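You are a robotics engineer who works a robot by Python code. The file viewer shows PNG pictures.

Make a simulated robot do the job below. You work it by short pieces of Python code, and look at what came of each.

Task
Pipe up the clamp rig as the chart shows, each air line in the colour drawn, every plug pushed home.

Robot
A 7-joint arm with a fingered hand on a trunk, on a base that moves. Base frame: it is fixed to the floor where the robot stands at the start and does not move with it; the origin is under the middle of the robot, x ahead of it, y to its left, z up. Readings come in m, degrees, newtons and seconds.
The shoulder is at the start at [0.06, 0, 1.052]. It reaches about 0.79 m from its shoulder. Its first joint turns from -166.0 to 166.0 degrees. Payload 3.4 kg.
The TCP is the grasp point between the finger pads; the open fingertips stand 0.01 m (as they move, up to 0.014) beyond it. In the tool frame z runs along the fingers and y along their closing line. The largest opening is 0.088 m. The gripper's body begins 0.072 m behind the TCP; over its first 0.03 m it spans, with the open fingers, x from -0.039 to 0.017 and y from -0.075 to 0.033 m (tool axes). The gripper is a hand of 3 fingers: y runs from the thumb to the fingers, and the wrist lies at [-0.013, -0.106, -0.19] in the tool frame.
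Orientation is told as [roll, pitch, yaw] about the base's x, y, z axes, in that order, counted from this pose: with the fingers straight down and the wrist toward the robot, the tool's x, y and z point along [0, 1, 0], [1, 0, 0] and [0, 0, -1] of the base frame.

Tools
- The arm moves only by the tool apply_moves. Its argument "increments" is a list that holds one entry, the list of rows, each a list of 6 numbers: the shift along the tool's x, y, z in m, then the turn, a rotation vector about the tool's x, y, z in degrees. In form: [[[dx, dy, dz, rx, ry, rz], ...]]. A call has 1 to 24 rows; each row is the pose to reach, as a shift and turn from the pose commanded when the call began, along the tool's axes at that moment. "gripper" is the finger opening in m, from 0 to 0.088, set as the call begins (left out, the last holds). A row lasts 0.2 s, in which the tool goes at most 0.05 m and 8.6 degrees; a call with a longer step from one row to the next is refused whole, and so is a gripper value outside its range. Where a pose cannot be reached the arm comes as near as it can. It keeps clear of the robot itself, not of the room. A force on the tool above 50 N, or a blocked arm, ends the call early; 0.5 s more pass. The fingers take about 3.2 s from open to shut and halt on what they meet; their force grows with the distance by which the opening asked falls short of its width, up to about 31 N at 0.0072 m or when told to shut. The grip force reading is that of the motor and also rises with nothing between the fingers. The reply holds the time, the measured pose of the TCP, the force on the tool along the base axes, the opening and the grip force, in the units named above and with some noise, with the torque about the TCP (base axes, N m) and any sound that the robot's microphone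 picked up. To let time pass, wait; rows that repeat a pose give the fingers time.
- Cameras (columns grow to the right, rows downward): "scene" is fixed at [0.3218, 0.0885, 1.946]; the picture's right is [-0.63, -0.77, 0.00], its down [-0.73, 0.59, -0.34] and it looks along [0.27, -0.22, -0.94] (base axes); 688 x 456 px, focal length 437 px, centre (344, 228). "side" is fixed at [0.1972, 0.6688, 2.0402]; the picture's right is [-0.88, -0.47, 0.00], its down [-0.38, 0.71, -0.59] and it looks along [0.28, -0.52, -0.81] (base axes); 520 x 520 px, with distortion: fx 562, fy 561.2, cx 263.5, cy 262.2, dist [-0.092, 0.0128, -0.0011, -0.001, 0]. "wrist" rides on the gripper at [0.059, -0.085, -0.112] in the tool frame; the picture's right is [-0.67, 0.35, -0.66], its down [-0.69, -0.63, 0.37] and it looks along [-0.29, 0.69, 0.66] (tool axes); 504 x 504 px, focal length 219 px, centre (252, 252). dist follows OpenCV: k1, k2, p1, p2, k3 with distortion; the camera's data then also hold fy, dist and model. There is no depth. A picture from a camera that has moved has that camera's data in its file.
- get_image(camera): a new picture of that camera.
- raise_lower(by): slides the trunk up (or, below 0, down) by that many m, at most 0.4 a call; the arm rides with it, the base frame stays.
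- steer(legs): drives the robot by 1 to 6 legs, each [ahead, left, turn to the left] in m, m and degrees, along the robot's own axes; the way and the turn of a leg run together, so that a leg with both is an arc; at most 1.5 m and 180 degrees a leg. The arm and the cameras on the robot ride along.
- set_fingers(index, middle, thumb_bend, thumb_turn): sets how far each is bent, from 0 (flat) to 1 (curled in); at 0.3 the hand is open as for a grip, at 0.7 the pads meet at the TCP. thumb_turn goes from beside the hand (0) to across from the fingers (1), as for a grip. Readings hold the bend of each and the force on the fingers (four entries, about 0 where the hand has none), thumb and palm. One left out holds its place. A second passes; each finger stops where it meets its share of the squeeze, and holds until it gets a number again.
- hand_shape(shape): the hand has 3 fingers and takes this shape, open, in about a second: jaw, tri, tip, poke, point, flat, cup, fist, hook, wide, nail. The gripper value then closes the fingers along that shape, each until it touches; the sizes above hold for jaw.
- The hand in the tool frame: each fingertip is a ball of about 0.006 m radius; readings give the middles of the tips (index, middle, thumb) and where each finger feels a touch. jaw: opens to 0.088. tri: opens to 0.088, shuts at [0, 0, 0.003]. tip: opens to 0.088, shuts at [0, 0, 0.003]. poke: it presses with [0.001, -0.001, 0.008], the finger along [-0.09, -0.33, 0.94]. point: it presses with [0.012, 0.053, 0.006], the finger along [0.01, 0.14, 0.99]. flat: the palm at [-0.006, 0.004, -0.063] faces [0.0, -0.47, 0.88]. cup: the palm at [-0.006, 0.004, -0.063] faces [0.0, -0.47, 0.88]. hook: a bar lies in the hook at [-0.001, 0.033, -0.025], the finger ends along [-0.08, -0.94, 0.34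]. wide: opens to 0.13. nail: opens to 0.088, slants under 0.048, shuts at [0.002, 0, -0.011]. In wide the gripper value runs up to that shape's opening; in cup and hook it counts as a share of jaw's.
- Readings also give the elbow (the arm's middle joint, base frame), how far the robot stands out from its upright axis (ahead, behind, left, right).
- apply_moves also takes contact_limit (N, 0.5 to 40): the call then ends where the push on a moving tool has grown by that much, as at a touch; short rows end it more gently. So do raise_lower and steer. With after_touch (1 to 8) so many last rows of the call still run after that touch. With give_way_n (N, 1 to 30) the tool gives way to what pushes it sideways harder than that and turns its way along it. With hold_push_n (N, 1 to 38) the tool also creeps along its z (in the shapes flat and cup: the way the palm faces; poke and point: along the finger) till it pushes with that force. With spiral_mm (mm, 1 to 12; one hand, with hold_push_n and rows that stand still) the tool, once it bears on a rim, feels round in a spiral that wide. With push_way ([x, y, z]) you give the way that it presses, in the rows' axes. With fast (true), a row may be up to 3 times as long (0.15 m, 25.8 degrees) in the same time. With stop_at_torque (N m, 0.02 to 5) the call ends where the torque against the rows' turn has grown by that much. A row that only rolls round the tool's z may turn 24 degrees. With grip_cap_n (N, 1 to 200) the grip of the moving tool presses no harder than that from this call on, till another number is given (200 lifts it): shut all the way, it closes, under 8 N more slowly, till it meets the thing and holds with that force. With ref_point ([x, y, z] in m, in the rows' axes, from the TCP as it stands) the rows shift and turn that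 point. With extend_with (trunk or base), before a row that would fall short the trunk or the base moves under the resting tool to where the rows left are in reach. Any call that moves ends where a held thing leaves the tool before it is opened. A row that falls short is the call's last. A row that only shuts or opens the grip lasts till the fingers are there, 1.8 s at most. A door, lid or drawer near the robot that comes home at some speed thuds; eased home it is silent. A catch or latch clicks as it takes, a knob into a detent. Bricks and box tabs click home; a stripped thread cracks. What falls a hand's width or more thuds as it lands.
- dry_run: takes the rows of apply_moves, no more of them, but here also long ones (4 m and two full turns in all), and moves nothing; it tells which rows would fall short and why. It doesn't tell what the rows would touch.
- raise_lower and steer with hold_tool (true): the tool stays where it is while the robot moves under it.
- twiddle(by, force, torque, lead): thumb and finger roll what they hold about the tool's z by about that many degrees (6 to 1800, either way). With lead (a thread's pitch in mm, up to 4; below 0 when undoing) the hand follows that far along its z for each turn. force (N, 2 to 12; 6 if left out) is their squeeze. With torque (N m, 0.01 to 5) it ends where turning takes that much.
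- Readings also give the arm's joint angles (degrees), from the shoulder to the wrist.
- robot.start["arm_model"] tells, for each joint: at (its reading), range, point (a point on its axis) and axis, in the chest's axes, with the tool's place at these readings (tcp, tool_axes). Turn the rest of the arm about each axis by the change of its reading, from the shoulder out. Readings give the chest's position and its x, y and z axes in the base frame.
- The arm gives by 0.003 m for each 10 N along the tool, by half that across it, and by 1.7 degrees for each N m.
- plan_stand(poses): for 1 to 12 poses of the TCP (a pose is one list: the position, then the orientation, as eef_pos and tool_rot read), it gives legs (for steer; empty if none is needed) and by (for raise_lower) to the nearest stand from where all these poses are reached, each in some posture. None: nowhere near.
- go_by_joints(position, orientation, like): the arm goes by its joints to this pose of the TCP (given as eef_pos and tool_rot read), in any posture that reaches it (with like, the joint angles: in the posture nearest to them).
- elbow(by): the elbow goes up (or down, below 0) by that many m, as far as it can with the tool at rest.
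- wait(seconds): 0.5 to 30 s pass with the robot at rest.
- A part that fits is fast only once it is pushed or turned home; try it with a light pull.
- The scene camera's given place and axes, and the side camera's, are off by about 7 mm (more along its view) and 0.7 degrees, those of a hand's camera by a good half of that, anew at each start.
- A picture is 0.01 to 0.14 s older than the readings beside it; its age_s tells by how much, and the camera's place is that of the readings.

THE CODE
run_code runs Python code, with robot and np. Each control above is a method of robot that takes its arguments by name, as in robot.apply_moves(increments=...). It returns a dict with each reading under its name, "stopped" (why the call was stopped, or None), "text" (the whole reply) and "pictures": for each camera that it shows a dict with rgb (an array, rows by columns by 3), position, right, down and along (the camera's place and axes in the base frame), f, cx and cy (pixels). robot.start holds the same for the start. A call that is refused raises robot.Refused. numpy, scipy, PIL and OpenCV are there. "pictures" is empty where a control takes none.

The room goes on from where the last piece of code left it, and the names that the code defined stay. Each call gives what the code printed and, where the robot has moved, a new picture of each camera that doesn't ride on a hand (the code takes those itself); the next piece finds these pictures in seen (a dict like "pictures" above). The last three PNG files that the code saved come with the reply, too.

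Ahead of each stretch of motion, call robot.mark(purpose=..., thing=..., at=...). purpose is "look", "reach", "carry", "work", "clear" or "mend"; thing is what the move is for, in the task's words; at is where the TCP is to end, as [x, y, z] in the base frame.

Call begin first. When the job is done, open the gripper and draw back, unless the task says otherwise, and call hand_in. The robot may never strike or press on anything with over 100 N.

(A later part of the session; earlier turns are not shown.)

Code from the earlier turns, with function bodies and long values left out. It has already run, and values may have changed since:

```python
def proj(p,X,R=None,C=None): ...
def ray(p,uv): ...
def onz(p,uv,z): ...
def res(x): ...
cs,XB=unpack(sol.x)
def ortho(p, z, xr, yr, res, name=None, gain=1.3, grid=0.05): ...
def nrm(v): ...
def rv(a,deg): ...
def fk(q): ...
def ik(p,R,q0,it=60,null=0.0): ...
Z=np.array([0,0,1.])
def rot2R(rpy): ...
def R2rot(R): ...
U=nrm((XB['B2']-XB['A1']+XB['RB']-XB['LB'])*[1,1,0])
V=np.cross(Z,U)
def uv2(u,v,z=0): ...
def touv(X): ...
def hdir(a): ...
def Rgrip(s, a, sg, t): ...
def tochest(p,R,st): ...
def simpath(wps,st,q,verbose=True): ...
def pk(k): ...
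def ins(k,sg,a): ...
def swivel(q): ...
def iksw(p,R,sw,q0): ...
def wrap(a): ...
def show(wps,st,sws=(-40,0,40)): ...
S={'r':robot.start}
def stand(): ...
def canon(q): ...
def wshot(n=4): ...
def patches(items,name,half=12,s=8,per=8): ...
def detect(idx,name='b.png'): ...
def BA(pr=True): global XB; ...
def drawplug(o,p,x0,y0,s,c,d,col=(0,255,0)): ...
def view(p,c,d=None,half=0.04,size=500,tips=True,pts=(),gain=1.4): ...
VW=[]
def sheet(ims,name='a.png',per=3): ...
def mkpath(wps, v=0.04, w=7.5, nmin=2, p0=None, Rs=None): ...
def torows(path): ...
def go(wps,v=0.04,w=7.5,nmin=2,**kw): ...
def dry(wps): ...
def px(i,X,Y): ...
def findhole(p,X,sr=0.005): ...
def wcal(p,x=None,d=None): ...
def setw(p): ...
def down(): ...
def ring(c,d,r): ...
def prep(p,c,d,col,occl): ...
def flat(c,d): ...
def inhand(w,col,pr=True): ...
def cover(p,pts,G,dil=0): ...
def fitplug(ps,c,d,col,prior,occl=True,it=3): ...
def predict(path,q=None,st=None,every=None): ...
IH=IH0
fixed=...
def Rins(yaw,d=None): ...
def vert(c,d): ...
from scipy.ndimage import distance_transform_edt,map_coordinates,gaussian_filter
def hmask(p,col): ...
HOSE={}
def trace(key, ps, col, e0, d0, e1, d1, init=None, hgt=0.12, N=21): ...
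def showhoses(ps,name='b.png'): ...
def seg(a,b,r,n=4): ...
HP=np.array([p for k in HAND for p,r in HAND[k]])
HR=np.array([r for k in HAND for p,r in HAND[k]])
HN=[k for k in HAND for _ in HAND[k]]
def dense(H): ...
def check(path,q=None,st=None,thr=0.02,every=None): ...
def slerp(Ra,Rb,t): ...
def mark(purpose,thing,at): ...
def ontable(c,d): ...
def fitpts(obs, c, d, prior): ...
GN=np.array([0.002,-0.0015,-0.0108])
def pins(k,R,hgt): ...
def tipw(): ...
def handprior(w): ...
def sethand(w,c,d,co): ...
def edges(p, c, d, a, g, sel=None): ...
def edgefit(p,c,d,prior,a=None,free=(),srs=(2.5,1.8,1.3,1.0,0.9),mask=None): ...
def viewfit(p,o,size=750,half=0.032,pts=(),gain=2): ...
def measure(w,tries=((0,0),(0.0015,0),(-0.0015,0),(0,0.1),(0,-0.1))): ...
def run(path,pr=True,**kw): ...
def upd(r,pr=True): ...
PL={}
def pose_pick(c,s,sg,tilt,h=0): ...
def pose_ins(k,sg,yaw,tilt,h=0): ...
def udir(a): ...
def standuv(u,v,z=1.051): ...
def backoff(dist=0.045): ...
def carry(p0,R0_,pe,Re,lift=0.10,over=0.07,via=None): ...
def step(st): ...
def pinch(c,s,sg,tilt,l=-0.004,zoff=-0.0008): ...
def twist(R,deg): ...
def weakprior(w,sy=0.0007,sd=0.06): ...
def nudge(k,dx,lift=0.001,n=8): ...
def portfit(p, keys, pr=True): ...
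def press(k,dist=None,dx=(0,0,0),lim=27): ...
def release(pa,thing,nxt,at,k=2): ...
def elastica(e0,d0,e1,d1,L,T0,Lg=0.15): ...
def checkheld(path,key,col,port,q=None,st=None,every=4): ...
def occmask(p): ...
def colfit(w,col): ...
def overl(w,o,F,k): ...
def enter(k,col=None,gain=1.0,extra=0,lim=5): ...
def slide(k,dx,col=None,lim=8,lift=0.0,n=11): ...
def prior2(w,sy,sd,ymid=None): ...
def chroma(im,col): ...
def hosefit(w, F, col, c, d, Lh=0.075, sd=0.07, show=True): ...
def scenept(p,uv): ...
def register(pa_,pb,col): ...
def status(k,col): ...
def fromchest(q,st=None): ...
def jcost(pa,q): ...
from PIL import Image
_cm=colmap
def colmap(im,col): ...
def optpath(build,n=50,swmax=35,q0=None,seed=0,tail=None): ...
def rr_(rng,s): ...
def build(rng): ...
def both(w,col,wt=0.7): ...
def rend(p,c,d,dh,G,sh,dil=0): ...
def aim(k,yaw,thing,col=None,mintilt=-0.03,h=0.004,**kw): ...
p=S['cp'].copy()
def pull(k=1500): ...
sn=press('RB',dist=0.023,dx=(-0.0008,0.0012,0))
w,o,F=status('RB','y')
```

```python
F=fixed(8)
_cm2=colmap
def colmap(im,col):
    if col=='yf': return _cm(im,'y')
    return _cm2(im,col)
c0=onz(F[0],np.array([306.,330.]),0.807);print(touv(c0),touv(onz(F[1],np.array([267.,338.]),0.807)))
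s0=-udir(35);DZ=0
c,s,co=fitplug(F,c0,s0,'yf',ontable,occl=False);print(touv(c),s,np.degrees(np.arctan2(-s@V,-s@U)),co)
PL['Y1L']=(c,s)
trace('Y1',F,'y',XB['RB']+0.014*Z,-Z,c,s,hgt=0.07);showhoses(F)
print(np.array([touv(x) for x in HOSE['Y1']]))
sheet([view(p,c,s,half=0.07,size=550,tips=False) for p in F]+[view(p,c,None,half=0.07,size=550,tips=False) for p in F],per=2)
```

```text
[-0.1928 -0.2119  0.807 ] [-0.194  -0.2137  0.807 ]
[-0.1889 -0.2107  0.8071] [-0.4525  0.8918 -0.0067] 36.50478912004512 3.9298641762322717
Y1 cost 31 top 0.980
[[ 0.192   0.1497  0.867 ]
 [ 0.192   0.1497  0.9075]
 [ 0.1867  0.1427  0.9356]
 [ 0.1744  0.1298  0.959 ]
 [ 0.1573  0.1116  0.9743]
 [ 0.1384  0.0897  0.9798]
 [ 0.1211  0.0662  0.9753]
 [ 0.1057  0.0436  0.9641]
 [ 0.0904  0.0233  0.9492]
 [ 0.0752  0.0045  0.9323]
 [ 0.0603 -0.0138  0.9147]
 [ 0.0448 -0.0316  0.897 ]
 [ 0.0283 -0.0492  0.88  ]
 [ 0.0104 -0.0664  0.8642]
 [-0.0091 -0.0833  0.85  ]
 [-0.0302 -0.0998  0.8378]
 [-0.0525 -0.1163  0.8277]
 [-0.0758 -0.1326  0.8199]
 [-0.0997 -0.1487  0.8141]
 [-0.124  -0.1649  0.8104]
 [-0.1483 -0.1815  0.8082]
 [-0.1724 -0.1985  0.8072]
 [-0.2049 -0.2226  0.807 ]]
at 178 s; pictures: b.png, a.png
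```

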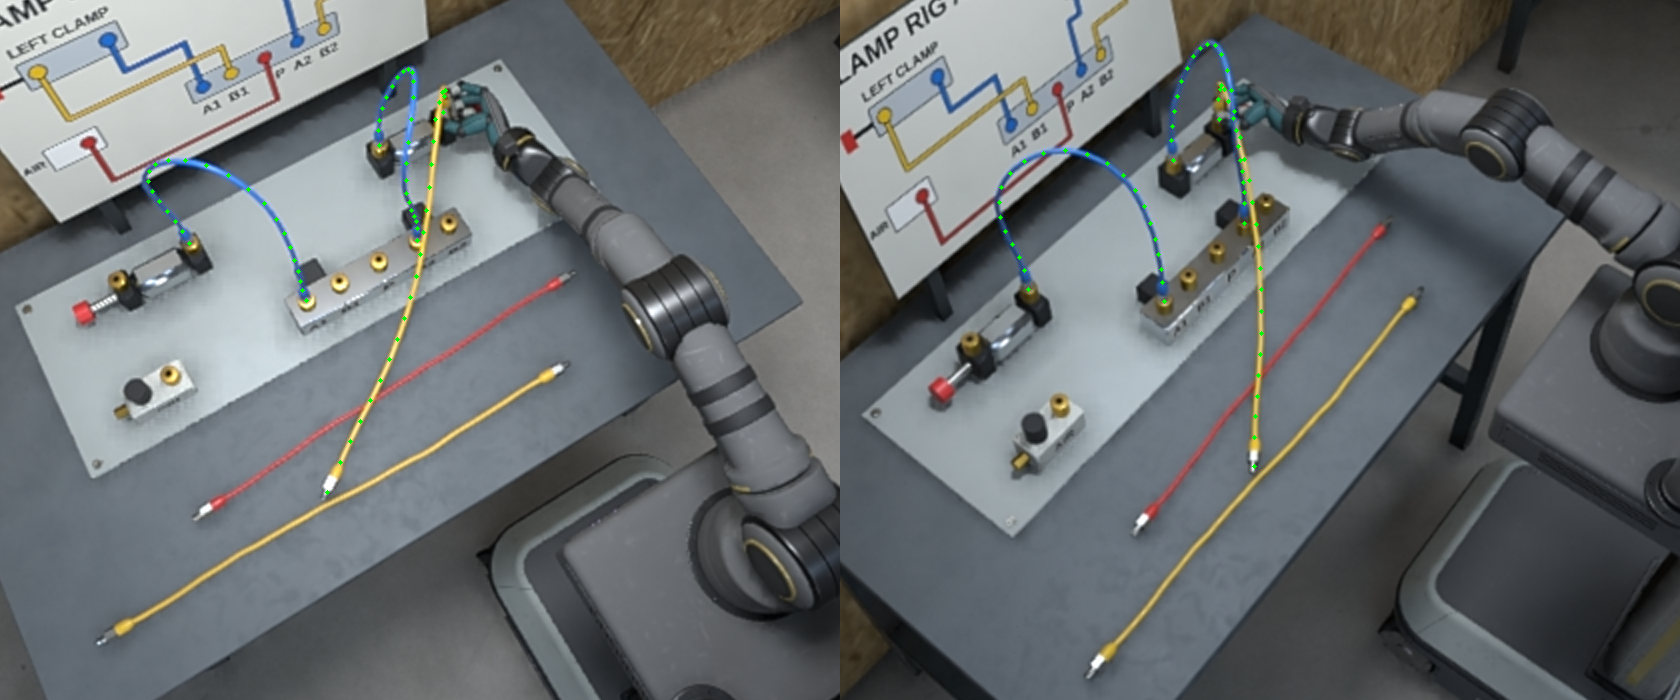

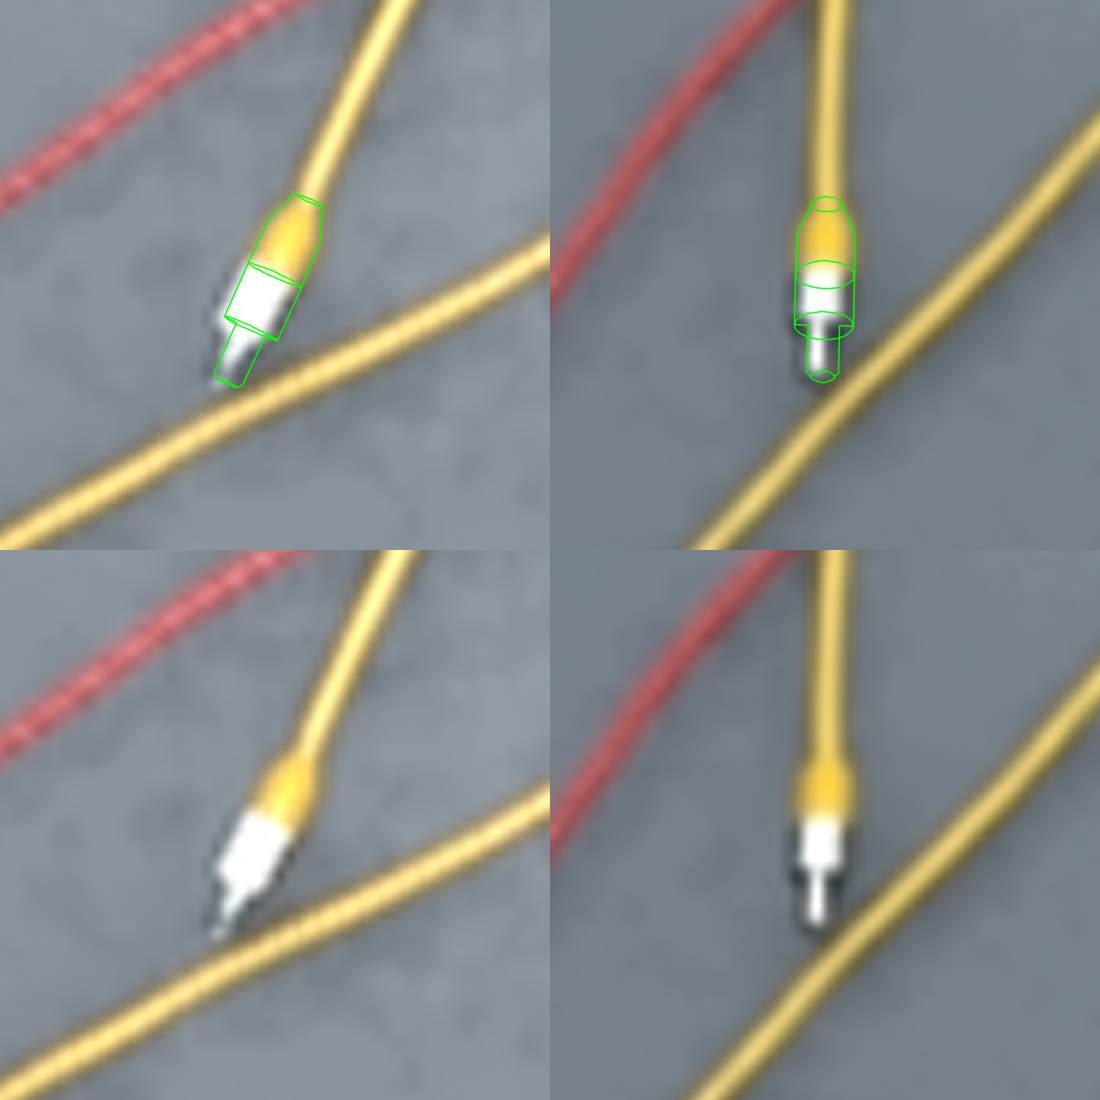

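```python
s=-udir(34);PL['Y1L']=(c,s);tilt=20
pg,Rp=pose_pick(c,s,1,tilt);print(R2rot(Rp))
for n,p,r in zip(HN,HP,HR): print(n,p,r)
def build(rng):
    a=backoff(0.09)+0.05*Z;b=pg+0.10*Z;g=rng.uniform(0.2,0.9);A,ra=rr_(rng,12)
    vp=uv2(0.12+rng.normal(0,0.04),-0.14+rng.normal(0,0.03),0.98+rng.normal(0,0.02))
    a2=a+0.03*U-0.04*V
    return mkpath([(backoff(),S['cR']),(a2,slerp(S['cR'],Rp,0.12)),(vp,A@slerp(S['cR'],Rp,g)),(b,Rp),(pg+0.035*Z,Rp)]),(round(g,2),ra,touv(vp))
out=optpath(build,50,tail=[(pg,Rp)])
pa=out[0][1];check(pa,every=3,thr=0.03)
```

```text
[20.      0.     24.3986]
index [ 0.003  0.019 -0.011] 0.008
index [ 0.0047  0.026  -0.019 ] 0.008
index [ 0.0063  0.033  -0.027 ] 0.008
index [ 0.008  0.04  -0.035] 0.008
index [ 0.008  0.04  -0.035] 0.01
index [ 0.008   0.035  -0.0467] 0.01
index [ 0.008   0.03   -0.0583] 0.01
index [ 0.008  0.025 -0.07 ] 0.01
thumb [ 0.002 -0.02  -0.011] 0.008
thumb [ 0.003  -0.0267 -0.0123] 0.008
thumb [ 0.004  -0.0333 -0.0137] 0.008
thumb [ 0.005 -0.04  -0.015] 0.008
thumb [ 0.005 -0.04  -0.015] 0.01
thumb [ 0.005 -0.04  -0.025] 0.01
thumb [ 0.005 -0.04  -0.035] 0.01
thumb [ 0.005 -0.04  -0.045] 0.01
thumb [ 0.005 -0.04  -0.045] 0.014
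thumb [ 0.0033 -0.0333 -0.055 ] 0.014
thumb [ 0.0017 -0.0267 -0.065 ] 0.014
thumb [ 0.    -0.02  -0.075] 0.014
middle [-0.009  0.01  -0.031] 0.008
middle [-0.011   0.016  -0.0357] 0.008
middle [-0.013   0.022  -0.0403] 0.008
middle [-0.015  0.028 -0.045] 0.008
middle [-0.015  0.028 -0.045] 0.009
middle [-0.0153  0.027  -0.0533] 0.009
middle [-0.0157  0.026  -0.0617] 0.009
middle [-0.016  0.025 -0.07 ] 0.009
palm [-0.005  0.012 -0.075] 0.024
palm [-0.0077 -0.0087 -0.0883] 0.024
palm [-0.0103 -0.0293 -0.1017] 0.024
palm [-0.013 -0.05  -0.115] 0.024
wrist [-0.013 -0.06  -0.128] 0.036
wrist [-0.013  -0.0753 -0.1487] 0.036
wrist [-0.013  -0.0907 -0.1693] 0.036
wrist [-0.013 -0.106 -0.19 ] 0.036
wrist [-0.013 -0.106 -0.19 ] 0.046
cam [ 0.062 -0.092 -0.119] 0.022
cam [ 0.06 -0.09 -0.12] 0.008
cam [ 0.0433 -0.08   -0.1233] 0.008
cam [ 0.0267 -0.07   -0.1267] 0.008
cam [ 0.01 -0.06 -0.13] 0.008
2886 n20 (0.61, array([ 1.,  5., -3.]), array([ 0.1015, -0.1031,  0.9579])) [-53.  43. -14. 108. 124.  21. -99.] sw 10 mm 10 dq 12
2983 n21 (0.72, array([ -7.,  -2., -17.]), array([ 0.0869, -0.0573,  1.0008])) [-53.  43. -14. 108. 124.  21. -99.] sw 10 mm 10 dq 12
2986 n20 (0.5, array([ 9., 10.,  1.]), array([ 0.0629, -0.1441,  0.9646])) [ -51.   42.  -12.  108.  124.   20. -101.] sw 8 mm 10 dq 12
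3044 n21 (0.45, array([-13.,   4.,  11.]), array([ 0.1154, -0.1274,  0.9725])) [ -53.   43.  -14.  108.  124.   20. -100.] sw 9 mm 10 dq 12
 row 2 [  3.  59. -19.  83. 144.  52. -62.] elbow z 1.16 sw 16
 row 5 [ -1.  42. -27. 103. 123.  61. -67.] elbow z 1.22 sw 18
 row 8 [-14.  26. -30. 119. 108.  54. -75.] elbow z 1.27 sw 13
 row 11 [-27.  16. -26. 126. 102.  39. -80.] elbow z 1.29 sw 7
 row 14 [-40.  17. -18. 124. 101.  26. -80.] elbow z 1.29 sw 5
 row 17 [-49.  30. -11. 112. 101.  16. -79.] elbow z 1.26 sw 5
 row 19 [-51.  36. -11. 110. 112.  17. -90.] elbow z 1.24 sw 7
 err 0.000 margin 10 maxdq 8 | hoseY1/index 11@0; hoseY1/thumb 12@0; pRB/index 13@0; pRB/thumb 13@0; pRB/middle 16@0; rcl/middle 20@0; hoseY1/middle 24@0; rcl/palm 26@0
at 178 s; pictures: none, as the robot has not moved
```

```python
IH0=dict(IH);IH.update(d=Rp.T@s,c=GN+0.004*(Rp.T@s))
H1=HOSE.pop('Y1')
qf=out[0][3];qn=qf.copy();qn[4]-=180;qn[5]*=-1;qn[6]+=180
for q in (qf,qn):
    for yaw in (-30,-15,0,15):
        Ri=Rins(yaw);p_=pins('B2',Ri,0.018)
        pc=carry(pg,Rp,p_,Ri,0.10,0.04,via=[(uv2(0.09,-0.13,0.95),slerp(Rp,Ri,0.75))])
        print('yaw',yaw);q2=check(pc+mkpath([(p_-0.038*Z,Ri)],p0=p_,Rs=Ri),q=q,every=8)
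HOSE['Y1']=H1;IH.update(IH0)
```

```text
yaw -30
 row 7 [-52.  16. -20. 121.  71.   5. -78.] elbow z 1.29 sw 5
 row 15 [-18.  13.  -3. 133.  10. -32. -73.] elbow z 1.30 sw 1
 row 22 [-15.  41.  -5. 115.   3. -50. -76.] elbow z 1.22 sw 3
 err 0.000 margin 11 maxdq 13 | hoseB2/index -12@21; table/thumb -4@0; table/index -3@0; hoseB2/middle 1@22; pA2/index 5@22; pB2/thumb 5@22; pB2/index 5@22; table/middle 11@0; hoseB2/palm 15@19
yaw -15
 row 7 [ -50.   15.  -20.  123.  104.    9. -115.] elbow z 1.29 sw 5
 row 15 [ -82.   60.  -84.  134.  147.   62. -172.] elbow z 1.18 sw 59
 row 22 [ -66.   90.  -75.  115.  164.   70. -172.] elbow z 1.04 sw 83
 err 0.065 margin 0 maxdq 21 | table/thumb -4@0; table/index -3@0; hoseB2/index -1@19; pA2/index 5@22; pB2/thumb 6@22; pB2/index 6@22; hoseB2/middle 10@22; table/middle 11@0
yaw 0
 row 7 [ -51.   17.  -23.  124.  110.   16. -122.] elbow z 1.29 sw 7
 row 15 [ -77.   57.  -84.  135.  138.   77. -172.] elbow z 1.19 sw 57
 row 23 [ -57.   94.  -77.  109.  164.   89. -172.] elbow z 1.02 sw 87
 err 0.065 margin 0 maxdq 23 | table/thumb -4@0; table/index -3@0; pB2/thumb 6@23; pB2/index 7@23; pA2/index 7@23; hoseB2/index 11@23; table/middle 11@0
yaw 15
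 row 7 [ -51.   18.  -24.  124.  112.   22. -126.] elbow z 1.29 sw 7
 row 15 [ -71.   56.  -82.  132.  132.   88. -172.] elbow z 1.19 sw 56
 row 23 [ -46.   97.  -81.   99.  164.  104. -172.] elbow z 1.01 sw 91
 row 24 [ -46.   98.  -80.   99.  164.  104. -172.] elbow z 1.01 sw 91
 err 0.070 margin 0 maxdq 24 | table/thumb -4@0; table/index -3@0; pB2/thumb 6@24; pB2/index 6@24; table/middle 11@0; pA2/index 12@24; hoseB2/index 18@24
yaw -30
 row 7 [ -52.   16.  -20.  121. -109.   -5.  102.] elbow z 1.29 sw 5
 row 15 [  13.   14.   30.  133. -164.   33.   96.] elbow z 1.29 sw -7
 row 22 [ -19.   41.   -8.  115. -164.   50.  106.] elbow z 1.22 sw 5
 err 0.068 margin 0 maxdq 35 | hoseB2/index -12@21; table/thumb -4@0; table/index -3@0; hoseB2/middle 1@22; pA2/index 5@22; pB2/thumb 5@22; pB2/index 5@22; table/middle 11@0; hoseB2/palm 15@19
yaw -15
 row 7 [-50.  15. -20. 123. -76.  -9.  65.] elbow z 1.29 sw 5
 row 15 [-66.  24. -62. 134. -34. -44. -25.] elbow z 1.28 sw 21
 row 22 [-47.  57. -49. 114. -18. -63. -32.] elbow z 1.17 sw 41
 err 0.000 margin 9 maxdq 21 | table/thumb -4@0; table/index -3@0; hoseB2/index -1@19; pA2/index 5@22; pB2/thumb 6@22; pB2/index 6@22; hoseB2/middle 10@22; table/middle 11@0
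yaw 0
 row 7 [-51.  17. -23. 124. -70. -16.  58.] elbow z 1.29 sw 7
 row 15 [-47.  16. -47. 135. -53. -48. -21.] elbow z 1.29 sw 12
 row 23 [-30.  53. -39. 108. -40. -72. -37.] elbow z 1.18 sw 31
 err 0.000 margin 9 maxdq 14 | table/thumb -4@0; table/index -3@0; pB2/thumb 6@23; pB2/index 7@23; pA2/index 7@23; hoseB2/index 11@23; table/middle 11@0
yaw 15
 row 7 [-51.  18. -24. 124. -68. -22.  54.] elbow z 1.29 sw 7
 row 15 [-39.  17. -43. 132. -67. -57. -12.] elbow z 1.29 sw 12
 row 23 [-20.  55. -36.  99. -58. -80. -35.] elbow z 1.18 sw 29
 row 24 [-20.  56. -35.  98. -57. -80. -36.] elbow z 1.17 sw 29
 err 0.000 margin 12 maxdq 11 | table/thumb -4@0; table/index -3@0; pB2/thumb 6@24; pB2/index 6@24; table/middle 11@0; pA2/index 12@24; hoseB2/index 18@24
at 178 s; pictures: none, as the robot has not moved
```

```python
def build(rng):
    a=backoff(0.09)+0.05*Z;b=pg+0.10*Z;g=rng.uniform(0.6,1.0);A,ra=rr_(rng,12)
    vp=uv2(0.05+rng.normal(0,0.05),-0.14+rng.normal(0,0.03),0.98+rng.normal(0,0.02))
    a2=a+0.03*U-0.04*V;B,rb=rr_(rng,7);E=slerp(np.eye(3),rv(Rp[:,1],-20),rng.uniform(0.3,1))
    return mkpath([(backoff(),S['cR']),(a2,slerp(S['cR'],Rp,0.12)),(vp,A@E@slerp(S['cR'],Rp,g)),(b,B@E@Rp),(pg+0.035*Z,Rp)]),(round(g,2),ra,rb,touv(vp))
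out=optpath(build,90,tail=[(pg,Rp)])
o2=[b for b in out if b[3][5]<0]
for b in o2[:6]: print('%.0f n%d'%(b[0],len(b[1])),b[2],np.round(b[3]),'sw %.0f mm %.0f dq %.0f'%b[4:])
if o2: check(o2[0][1],every=2,thr=0.03)
```

```text
2952 n20 (0.76, array([18.,  3., -3.]), array([ 12.,   4., -11.]), array([-0.0213, -0.1457,  0.9796])) [ -52.   42.  -12.  108.  124.   20. -101.] sw 9 mm 10 dq 12
3080 n20 (0.66, array([  5.,   8., -14.]), array([12., -3.,  2.]), array([ 0.0169, -0.1531,  0.9566])) [ -43.   42.   -3.  108.  129.   16. -111.] sw 2 mm 10 dq 10
3182 n22 (0.85, array([ -0., -12.,   0.]), array([ 0., -6.,  6.]), array([ 0.0039, -0.1245,  0.9779])) [ -47.   42.   -7.  108.  127.   17. -106.] sw 4 mm 10 dq 12
3214 n21 (0.79, array([16., -4., -4.]), array([  9.,   3., -18.]), array([ 0.1018, -0.1451,  0.954 ])) [ -47.   42.   -7.  108.  126.   18. -106.] sw 5 mm 10 dq 12
4170 n22 (0.74, array([ 2., 17., -5.]), array([ 4., 12., -3.]), array([ 0.0374, -0.257 ,  0.9893])) [ -8.  50.  39. 108.  40. -12. -44.] sw -30 mm 10 dq 18
4241 n26 (0.7, array([-14.,   6.,  19.]), array([  6.,  -5., -12.]), array([ 0.1407, -0.1371,  0.9979])) [ -9.  50.  37. 108.  37. -11. -40.] sw -28 mm 10 dq 14
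4523 n23 (0.85, array([-2.,  8.,  1.]), array([ 7., -5., -9.]), array([ 0.0232, -0.1292,  1.0061])) [-12.  48.  33. 108.  27. -10. -28.] sw -25 mm 10 dq 24
4541 n22 (0.88, array([10., 10., -8.]), array([-5., -3., -7.]), array([ 0.0582, -0.1649,  1.0269])) [-15.  46.  29. 108.  15.  -9. -13.] sw -21 mm 10 dq 22
4676 n23 (0.99, array([ 10.,  22., -12.]), array([ 0., -9., -2.]), array([ 0.0449, -0.1606,  0.9724])) [-10.  49.  36. 108.  33. -10. -35.] sw -27 mm 10 dq 26
4787 n22 (0.64, array([-9., 14.,  2.]), array([ 0., -1., -5.]), array([ 0.0274, -0.0765,  0.9739])) [ -2.  54.  45. 108.  50. -15. -58.] sw -36 mm 10 dq 29
 row 1 [  1.  64. -16.  76. 150.  47. -65.] elbow z 1.13 sw 15
 row 3 [  4.  53. -22.  90. 137.  56. -62.] elbow z 1.18 sw 18
 row 5 [ -1.  40. -28. 106. 123.  59. -67.] elbow z 1.23 sw 17
 row 7 [ -8.  26. -32. 120. 111.  55. -71.] elbow z 1.27 sw 13
 row 9 [-17.  10. -33. 130.  96.  45. -71.] elbow z 1.30 sw 6
 row 11 [-24.  -4. -29. 138.  78.  31. -59.] elbow z 1.31 sw -2
 row 13 [-30.  -9. -17. 139.  57.  23. -37.] elbow z 1.31 sw -3
 row 15 [-34.  -1.  -6. 132.  43.  20. -20.] elbow z 1.31 sw -0
 row 17 [-39.  15.  -3. 119.  38.  17. -15.] elbow z 1.29 sw 1
 row 19 [-34.  30.   8. 109.  46.   9. -28.] elbow z 1.26 sw -4
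 row 21 [-11.  42.  35. 110.  45.  -6. -43.] elbow z 1.23 sw -22
 err 0.000 margin 8 maxdq 18 | hoseY1/index 11@0; hoseY1/thumb 12@0; pRB/index 13@0; pRB/thumb 13@0; pRB/middle 16@0; rcl/middle 20@0; hoseY1/middle 24@0; rcl/palm 25@0
at 178 s; pictures: none, as the robot has not moved
```

```python
pa=out[0][1];q=check(pa,thr=0.03);qf=out[0][3]
IH.update(d=Rp.T@s,c=GN+0.004*(Rp.T@s));H1=HOSE.pop('Y1')
def buildc(rng,p0,R0_):
    yaw=rng.uniform(4,14);Ri=Rins(yaw);p_=pins('B2',Ri,0.018);A,a=rr_(rng,4);B,b=rr_(rng,5)
    y1=rng.uniform(-70,-30);y2=rng.uniform(-40,-5);g=rng.uniform(0.25,0.55)
    wps=[(p0+0.04*Z+0.01*U,slerp(R0_,Rins(y1),0.05)),(uv2(-0.08,-0.2,0.92),A@slerp(R0_,Rins(y1),g)),(uv2(0.11,-0.12,0.95),B@slerp(R0_,Rins(y2),0.9)),(p_+0.03*Z,Ri),(p_,Ri)]
    return [(p0+0.001*Z,R0_),(p0+0.005*Z,R0_)]+mkpath(wps,v=0.035,w=6.8,p0=p0+0.005*Z,Rs=R0_),(round(yaw,1),round(y1),round(y2),round(g,2),a,b)
o3=optpath(lambda r:buildc(r,pg,Rp),30,q0=qf)
print([round(b[0]) for b in o3]);check(o3[0][1],q=qf,every=2)
HOSE['Y1']=H1
P=checkheld(o3[0][1],'Y1','y','RB',q=qf)
IH.update(IH0)
```

```text
row 19 [-49.  36.  -9. 110. 112.  16. -91.] elbow z 1.24 sw 5
 err 0.000 margin 10 maxdq 8 | hoseY1/index 11@0; hoseY1/thumb 12@0; pRB/index 13@0; pRB/thumb 13@0; pRB/middle 16@0; rcl/middle 20@0; hoseY1/middle 24@0; rcl/palm 26@0
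4614 n24 (10.5, -55, -25, 0.4, array([ 0., -3., -2.]), array([-0., -7.,  2.])) [-15.  44. -27. 104. -61. -71. -36.] sw 19 mm 40 dq 14
4729 n22 (6.0, -67, -15, 0.28, array([-2., -6.,  3.]), array([ 4., -2.,  1.])) [ -4.  40. -12. 107. -61. -61. -42.] sw 8 mm 40 dq 17
4878 n24 (13.7, -47, -21, 0.49, array([ 3.,  0., -6.]), array([-1., -4., -7.])) [-14.  46. -28. 101. -64. -73. -35.] sw 20 mm 40 dq 17
4910 n24 (8.0, -67, -38, 0.51, array([ 9., -3.,  2.]), array([-1.,  3., -0.])) [ -9.  41. -19. 105. -62. -65. -40.] sw 12 mm 40 dq 19
[4614, 4729, 4878, 4910, 5077, 5105, 5157, 5160, 5214, 5261, 5396, 5406, 5414, 5428, 5465, 5573, 5578, 5670, 5720, 5759, 6203, 6215, 6425, 6649, 74524, 79270, 94282, 104684, 111616, 116213]
 row 1 [ -52.   41.  -12.  108.  123.   19. -100.] elbow z 1.22 sw 8
 row 3 [-52.  33. -11. 113. 116.  10. -97.] elbow z 1.25 sw 6
 row 5 [-48.  22.  -4. 118. 109.  -6. -99.] elbow z 1.28 sw 1
 row 7 [-53.  15.  -8. 124. 100. -16. -98.] elbow z 1.29 sw 2
 row 9 [-55.  10. -11. 130.  80. -22. -90.] elbow z 1.30 sw 2
 row 11 [-52.   6. -14. 138.  56. -28. -79.] elbow z 1.30 sw 1
 row 13 [-47.   6. -17. 144.  30. -35. -70.] elbow z 1.31 sw 2
 row 15 [-40.   9. -21. 146.   2. -45. -61.] elbow z 1.30 sw 3
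 row 17 [-31.  16. -26. 140. -24. -54. -54.] elbow z 1.29 sw 7
 row 19 [-24.  25. -28. 128. -45. -60. -44.] elbow z 1.27 sw 12
 row 21 [-18.  37. -28. 111. -59. -67. -37.] elbow z 1.24 sw 16
 row 23 [-15.  44. -27. 104. -61. -71. -36.] elbow z 1.21 sw 19
 err 0.000 margin 1 maxdq 14 | table/thumb -4@0; table/index -3@0; table/middle 11@0; hoseB2/index 17@23
1:p33,B2=6,top0.97,v0.15 3:p34,B2=50,top0.98,v0.15 5:p34,B2=88,top1.00,v0.15 7:p34,B2=91,top1.03,v0.15 9:p34,B2=92,top1.06,v0.15 11:p33,B2=92,top1.09,v0.15 13:p33,B2=91,top1.12,v0.15 15:p33,B2=90,top1.14,v0.15 17:p32,B2=89,top1.15,v0.15 19:p32,B2=76,top1.17,v0.16 21:p31,B2=54,top1.17,v0.17 23:p31,B2=44,top1.16,v0.17
at 178 s; pictures: none, as the robot has not moved
```

```python
c,s=PL['Y2R'];c2,s2,co=fitplug(F,c,s,'yf',ontable,occl=False);print(touv(c),touv(c2),np.degrees(np.arctan2(s@V,s@U)),np.degrees(np.arctan2(s2@V,s2@U)))
for tilt in (18,22):
    pg,Rp=pose_pick(c,s,-1,tilt)
    for dz in (0,0.05):
      st=stand();st[3]+=dz
      for h in (0,0.035,0.08):
        for sw in (0,25):
            o_=iksw(*tochest(pg+h*Z,Rp,st),sw,np.array([-30,20,-34,137,146,31,-172.]))
            print(tilt,dz,h,sw,np.round(o_[0]),'%.3f'%o_[1])
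```

```text
[ 0.1279 -0.2374  0.807 ] [ 0.1283 -0.2377  0.8071] -0.07926842527815474 -0.5350906990277055
18 0 0 0 [ -27.   22.   -0.  146.  243.   34. -225.] 0.000
18 0 0 25 [ -78.   33.  -48.  146.  228.   15. -195.] 0.000
18 0 0.035 0 [ -27.   12.   -0.  148.  255.   31. -239.] 0.000
18 0 0.035 25 [ -93.   28.  -64.  148.  248.   10. -219.] 0.000
18 0 0.08 0 [-30.   0.  -2. 148.  94. -30. -81.] 0.000
18 0 0.08 25 [-116.   25.  -90.  148.  130.   -9. -106.] 0.000
18 0.05 0 0 [ -27.   36.   -0.  142.  232.   39. -211.] 0.000
18 0.05 0 25 [ -65.   43.  -33.  142.  219.   23. -182.] 0.000
18 0.05 0.035 0 [ -27.   26.   -0.  145.  239.   35. -220.] 0.000
18 0.05 0.035 25 [ -73.   36.  -43.  145.  224.   18. -189.] 0.000
18 0.05 0.08 0 [ -27.   13.   -0.  148.  253.   31. -237.] 0.000
18 0.05 0.08 25 [ -90.   28.  -62.  148.  244.   11. -214.] 0.000
22 0 0 0 [ -30.   23.   -0.  145.  250.   37. -231.] 0.000
22 0 0 25 [ -79.   34.  -46.  145.  245.   16. -212.] 0.000
22 0 0.035 0 [ -30.   14.   -0.  146.  260.   35. -244.] 0.000
22 0 0.035 25 [ -92.   28.  -61.  146.  267.   13. -237.] 0.000
22 0 0.08 0 [-31.   2.  -1. 147.  96. -34. -83.] 0.000
22 0 0.08 25 [-114.   25.  -86.  147.  126.  -14. -102.] 0.000
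22 0.05 0 0 [ -30.   37.   -0.  140.  239.   41. -217.] 0.000
22 0.05 0 25 [ -67.   44.  -33.  140.  232.   23. -194.] 0.000
22 0.05 0.035 0 [ -30.   27.   -0.  144.  246.   38. -226.] 0.000
22 0.05 0.035 25 [ -75.   37.  -42.  144.  240.   18. -205.] 0.000
22 0.05 0.08 0 [ -30.   15.   -0.  146.  259.   35. -242.] 0.000
22 0.05 0.08 25 [ -90.   29.  -59.  146.  263.   13. -233.] 0.000
at 178 s; pictures: none, as the robot has not moved
```

```python
w=wshot(6)
t=w['tips'][2];T=w['tp']+w['tR']@t
n0=len(VW)
sheet([view(w,T+w['tR']@[0,-0.01,-0.005],None,half=0.03,size=700,gain=1.6)]+[view(p,PL['Y1L'][0],None,half=0.05,size=700,tips=False) for p in F[:1]],per=2)
print(n0,t,w['tR'].T@(w['C']-w['tp']))
# centre line of Y2 near the plug
for p in F:
    o_=[]
    for u in (-0.19,-0.175,-0.16,-0.145,-0.13):
        vs=np.linspace(-0.255,-0.225,61);uv=proj(p,np.array([uv2(u,v,0.8035) for v in vs]))
        ch=map_coordinates(p['f32'][...,0]-p['f32'][...,2],[uv[:,1]-.5,uv[:,0]-.5],order=1);ch=(ch-0.5*ch.max()).clip(0);o_.append((ch@vs)/ch.sum())
    print(np.array(o_))
```

```text
226 [ 0.003  -0.0104 -0.013 ] [ 0.0606 -0.0904 -0.1141]
[-0.2374 -0.2387 -0.2395 -0.2403 -0.2402]
[-0.2374 -0.2387 -0.2396 -0.2402 -0.2403]
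at 178 s; pictures: a.png
```

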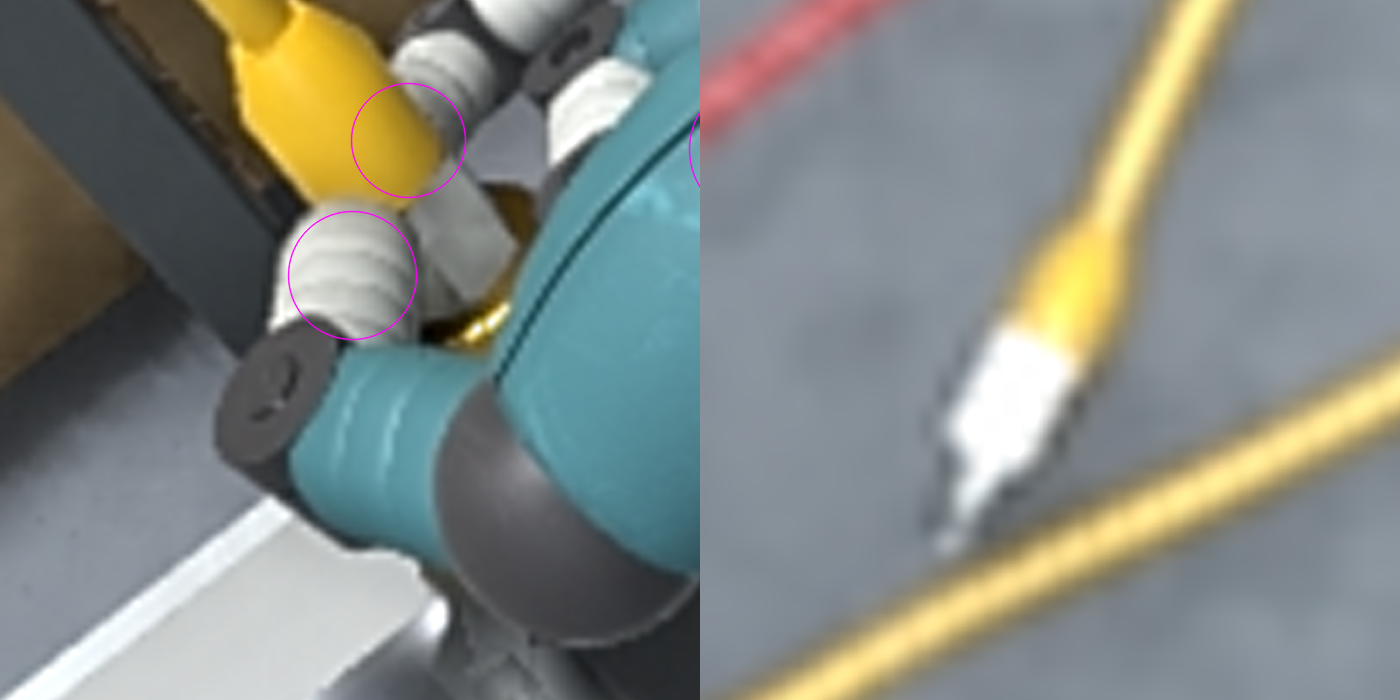

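```python
C=w['tR'].T@(w['C']-w['tp'])
def tray(X,Y):
    uv=px(226,X,Y);r=ray(w,uv);r=r[1] if isinstance(r,tuple) else r
    return w['tR'].T@r
for nm,XY in (('cap',(275,392)),('capL',(217,425)),('capTop',(315,320)),('capBL',(235,460)),('capTL',(245,355)),('capR',(330,370))):
    r=tray(*XY)
    print(nm,[np.round(C+r*(x-C[0])/r[0],4) for x in (0.009,0.011)])
c,s=PL['Y1L'];g=c-0.005*s;n=np.cross(Z,s);n=n*np.sign(-n@V)
for L in (0.03,0.035,0.04): print(L,touv(g+L*n))
```

```text
cap [array([ 0.009 , -0.0298, -0.02  ]), array([ 0.011 , -0.0321, -0.0237])]
capL [array([ 0.009 , -0.0315, -0.0135]), array([ 0.011 , -0.0338, -0.0174])]
capTop [array([ 0.009 , -0.0228, -0.021 ]), array([ 0.011 , -0.0254, -0.0246])]
capBL [array([ 0.009 , -0.0359, -0.0189]), array([ 0.011 , -0.038 , -0.0226])]
capTL [array([ 0.009 , -0.0241, -0.0125]), array([ 0.011 , -0.0267, -0.0164])]
capR [array([ 0.009 , -0.0292, -0.0265]), array([ 0.011 , -0.0316, -0.0299])]
0.03 [-0.1679 -0.2328  0.8071]
0.035 [-0.1651 -0.2369  0.8071]
0.04 [-0.1623 -0.2411  0.8071]
at 178 s; pictures: none, as the robot has not moved
```

```python
c,s=PL['Y1L'];pg,Rp=pose_pick(c,s,1,20)
for i,(n,p) in enumerate(zip(HN,HP)):
    if n=='thumb' and p[2]>-0.016: HP[i,2]=-0.011-0.007*(-p[1]-0.02)/0.02
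def release(pa,thing,nxt,at,g=None):
    p=S['cp']-0.0015*Z
    mark('clear',thing,pa[0][0]);run([(p,S['cR'])]*2+[(p-0.003*nrm(S['cR'][:,2]*[1,1,0]),S['cR'])],gripper=0.028)
    mark('reach',nxt,at);run(pa,**({'gripper':g} if g else {}))
print(np.abs(pa[-1][0]-pg-0.035*Z).max())
release(pa,'yellow air line plug at right clamp port B','yellow air line, free plug',pg,g=0.024)
w=wshot();F=fixed(8)
c1,s1,co=fitplug(F[1:],c,s,'yf',ontable,occl=False);print(c1-c,s1-s,co)
n0=len(VW);print(n0)
sheet([view(w,c,s,size=550),view(w,c,None,size=550,tips=False),Image.fromarray(w['rgb']).resize((550,550))]+[view(p,c,s,size=550,tips=False) for p in F])
```

```text
2.7755575615628914e-17
eef_pos: [0.8019, -0.3643, 0.8809] | contact_force: [0.0, -0.4, -0.5] | grip_width: 0.0289 | gripper_force: 0.1 | finger forces: [0.0, 0.1, 0.0, 0.0, 0.0, 0.1] | fingertips: [[0.0015, 0.0213, -0.0108], [-0.0067, -0.0032, -0.0434], [0.0022, -0.0201, -0.0114]] | joint angles: [-0.4, 70.0, -13.0, 66.5, 155.1, 40.4, -66.8] | t 179.3
eef_pos: [0.5021, 0.0665, 0.8294] | contact_force: [-0.7, 0.4, -0.3] | grip_width: 0.0244 | gripper_force: 0.1 | finger forces: [0.0, 0.0, 0.0, 0.0, 0.0, 0.0] | fingertips: [[0.002, 0.0176, -0.0104], [-0.0079, -0.0032, -0.0405], [0.0016, -0.0185, -0.012]] | joint angles: [-47.5, 36.2, -6.8, 109.8, 115.0, 15.5, -94.4] | t 183.9
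[-0.0003 -0.0004  0.    ] [-0.0571 -0.0282 -0.0078] 6.03558987007241
228
at 184 s; pictures: scene, side, a.png
```

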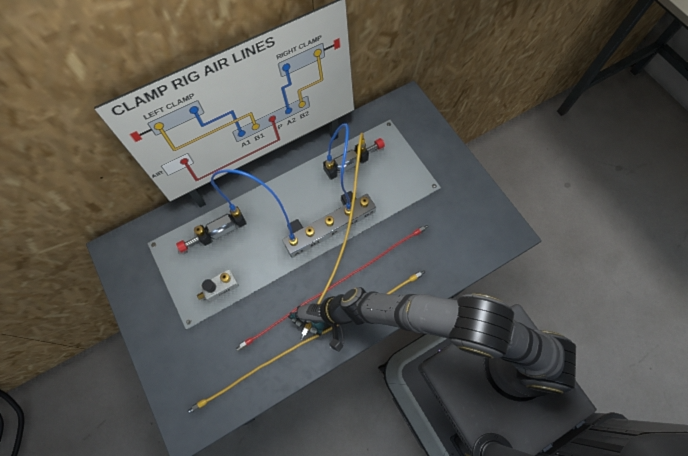

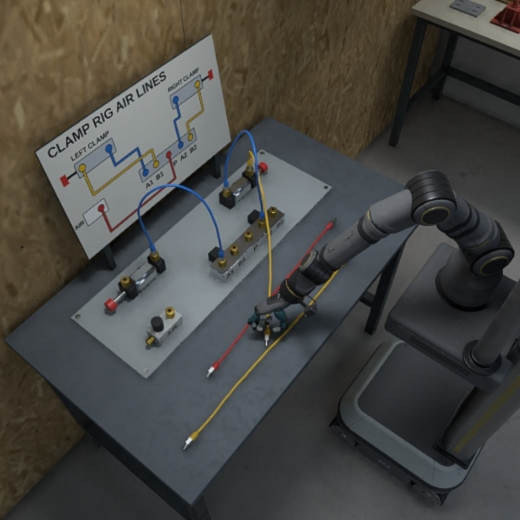

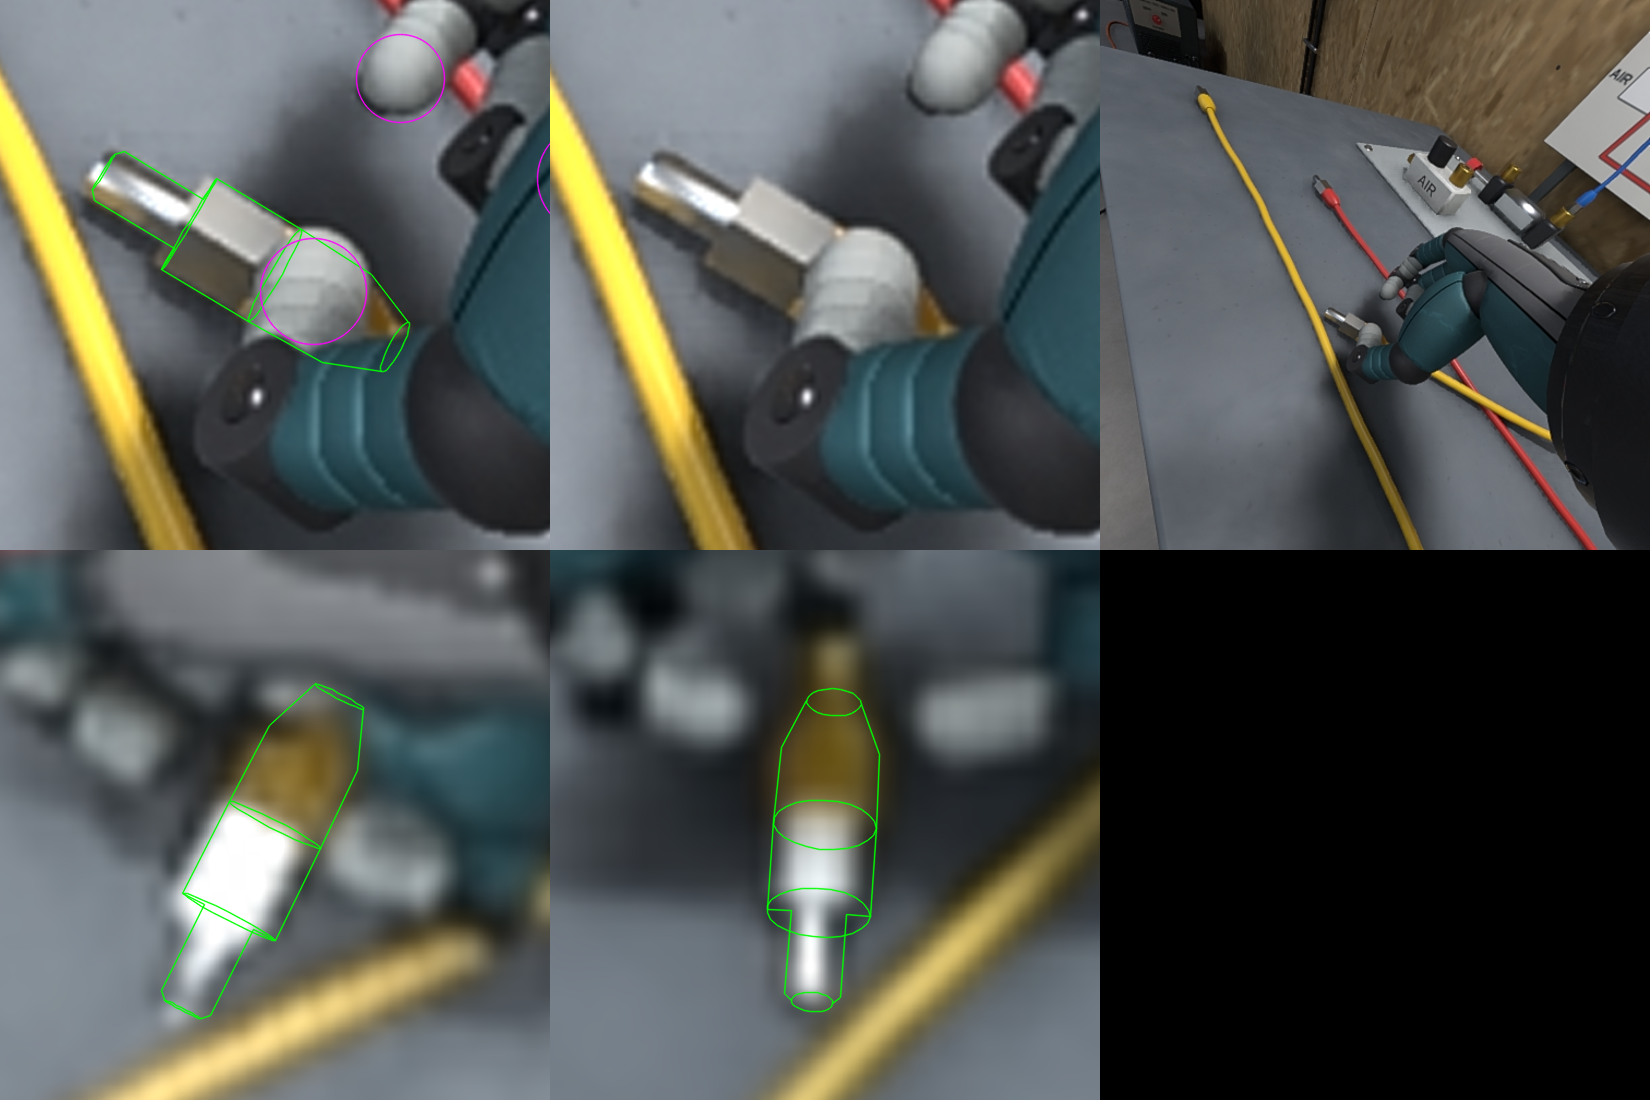

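```python
r=pinch(c+0.0008*s,s,1,20,l=-0.005)
w=wshot();o=measure(w)
sheet([viewfit(w,o,size=600,gain=1.6),view(w,o['c'],None,size=600,tips=False,gain=1.6)],per=2)
H1=HOSE.pop('Y1')
def buildc(rng,p0,R0_):
    yaw=rng.uniform(4,14);Ri=Rins(yaw);p_=pins('B2',Ri,0.018);A,a=rr_(rng,3);B,b=rr_(rng,4)
    y1=rng.uniform(-65,-45);y2=rng.uniform(-30,-10);g=rng.uniform(0.3,0.5)
    wps=[(p0+0.04*Z+0.01*U,slerp(R0_,Rins(y1),0.05)),(uv2(-0.08,-0.18,0.92),A@slerp(R0_,Rins(y1),g)),(uv2(0.11,-0.09,0.95),B@slerp(R0_,Rins(y2),0.9)),(p_+0.03*Z,Ri),(p_,Ri)]
    return [(p0+0.001*Z,R0_),(p0+0.005*Z,R0_)]+mkpath(wps,v=0.035,w=6.8,p0=p0+0.005*Z,Rs=R0_),(round(yaw,1),round(y1),round(y2),round(g,2),a,b)
o3=optpath(lambda r:buildc(r,S['cp'],S['cR']),24)
print([round(b[0]) for b in o3]);check(o3[0][1],every=3,thr=0.03)
HOSE['Y1']=H1
P=checkheld(o3[0][1],'Y1','y','RB')
```

```text
eef_pos: [0.5049, 0.0648, 0.7962] | contact_force: [-0.2, -1.5, 4.5] | grip_width: 0.0245 | gripper_force: 0.0 | finger forces: [0.1, 0.8, 0.1, 0.0, 0.0, 0.0] | fingertips: [[0.002, 0.0176, -0.0104], [-0.0079, -0.0032, -0.0405], [0.0018, -0.0194, -0.0112]] | touch: [-, [-0.0079, 0.0023, -0.0195], -] | joint angles: [-50.9, 42.4, -11.2, 108.2, 124.6, 19.9, -101.9] | t 185.2
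eef_pos: [0.5045, 0.0636, 0.7948] | contact_force: [-1.2, -1.4, 5.7] | mean force: [-1.19, -1.69, 5.61] | grip_width: 0.0077 | gripper_force: 9.8 | finger forces: [9.3, 0.0, 0.1, 0.0, 11.3, 0.0] | fingertips: [[0.0029, 0.0067, -0.0117], [-0.0071, -0.0027, -0.0453], [0.0031, -0.0152, -0.0107]] | touch: [[0.0034, 0.0037, -0.0108], -, [0.0025, -0.0114, -0.0087]] | joint angles: [-50.9, 42.4, -11.1, 108.3, 124.5, 19.8, -101.8] | t 187.1
tips z [0.8068 0.8059]
fits ['19.7:-0.02', '19.7:-0.01', '14.8:-0.10', '19.6:-0.02', '19.5:-0.02', '20.3:-0.00']
in hand c [ 0.0102 -0.0041 -0.0177] d [0.9056 0.0599 0.42  ] tilt 24.8 pinch at -0.0038 axis off [ 0.0038 -0.0001 -0.0081] cost 20.3 | world d [-0.3598  0.9294 -0.0816] tip [0.4893 0.0911 0.8127]
4842 n21 (4.3, -45, -16, 0.43, array([ 4., -2.,  1.]), array([ 4.,  0., -3.])) [ -1.  38.  -7. 103. -69. -51. -36.] sw 4 mm 40 dq 21
4853 n24 (12.2, -54, -24, 0.38, array([ 0., -7., -1.]), array([-5., -3., -2.])) [-15.  45. -28.  98. -70. -67. -29.] sw 19 mm 40 dq 16
4922 n23 (12.0, -50, -18, 0.31, array([ 3., -0., -3.]), array([ 3., -5., -3.])) [ -9.  43. -20.  98. -73. -63. -30.] sw 13 mm 40 dq 25
4965 n23 (5.8, -48, -25, 0.33, array([0., 3., 1.]), array([ 2., -1., -6.])) [-23.  45. -35. 102. -61. -65. -29.] sw 24 mm 40 dq 31
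[4842, 4853, 4922, 4965, 5178, 5333, 5358, 5386, 5478, 5499, 5554, 5601, 5627, 5745, 5781, 5788, 5807, 6032, 6542, 6597, 6613, 6714, 7154, 7169]
 row 2 [ -50.   39.  -10.  109.  121.   17. -100.] elbow z 1.23 sw 7
 row 5 [ -48.   22.   -8.  118.  105.    0. -100.] elbow z 1.28 sw 3
 row 8 [-50.  12. -15. 127.  63.  -7. -78.] elbow z 1.30 sw 3
 row 11 [-27.   7.  -3. 134.  10. -16. -53.] elbow z 1.31 sw 0
 row 14 [-12.  11.  -4. 134. -31. -31. -41.] elbow z 1.30 sw 1
 row 17 [ -4.  25.  -7. 118. -60. -44. -35.] elbow z 1.27 sw 3
 row 20 [ -1.  38.  -7. 103. -69. -51. -36.] elbow z 1.23 sw 4
 err 0.000 margin 11 maxdq 21 | table/thumb -4@0; table/index -4@0; hoseB2/index 6@20; table/middle 11@0; hoseB2/middle 14@20
0:p22,B2=17,top0.98,v0.15 2:p23,B2=30,top0.98,v0.15 4:p23,B2=82,top1.00,v0.15 6:p23,B2=90,top1.03,v0.15 8:p23,B2=91,top1.06,v0.15 10:p22,B2=92,top1.10,v0.15 12:p22,B2=92,top1.13,v0.15 14:p21,B2=91,top1.15,v0.15 16:p21,B2=79,top1.17,v0.16 18:p20,B2=55,top1.17,v0.17 20:p20,B2=44,top1.16,v0.17
at 187 s; pictures: scene, side, a.png
```

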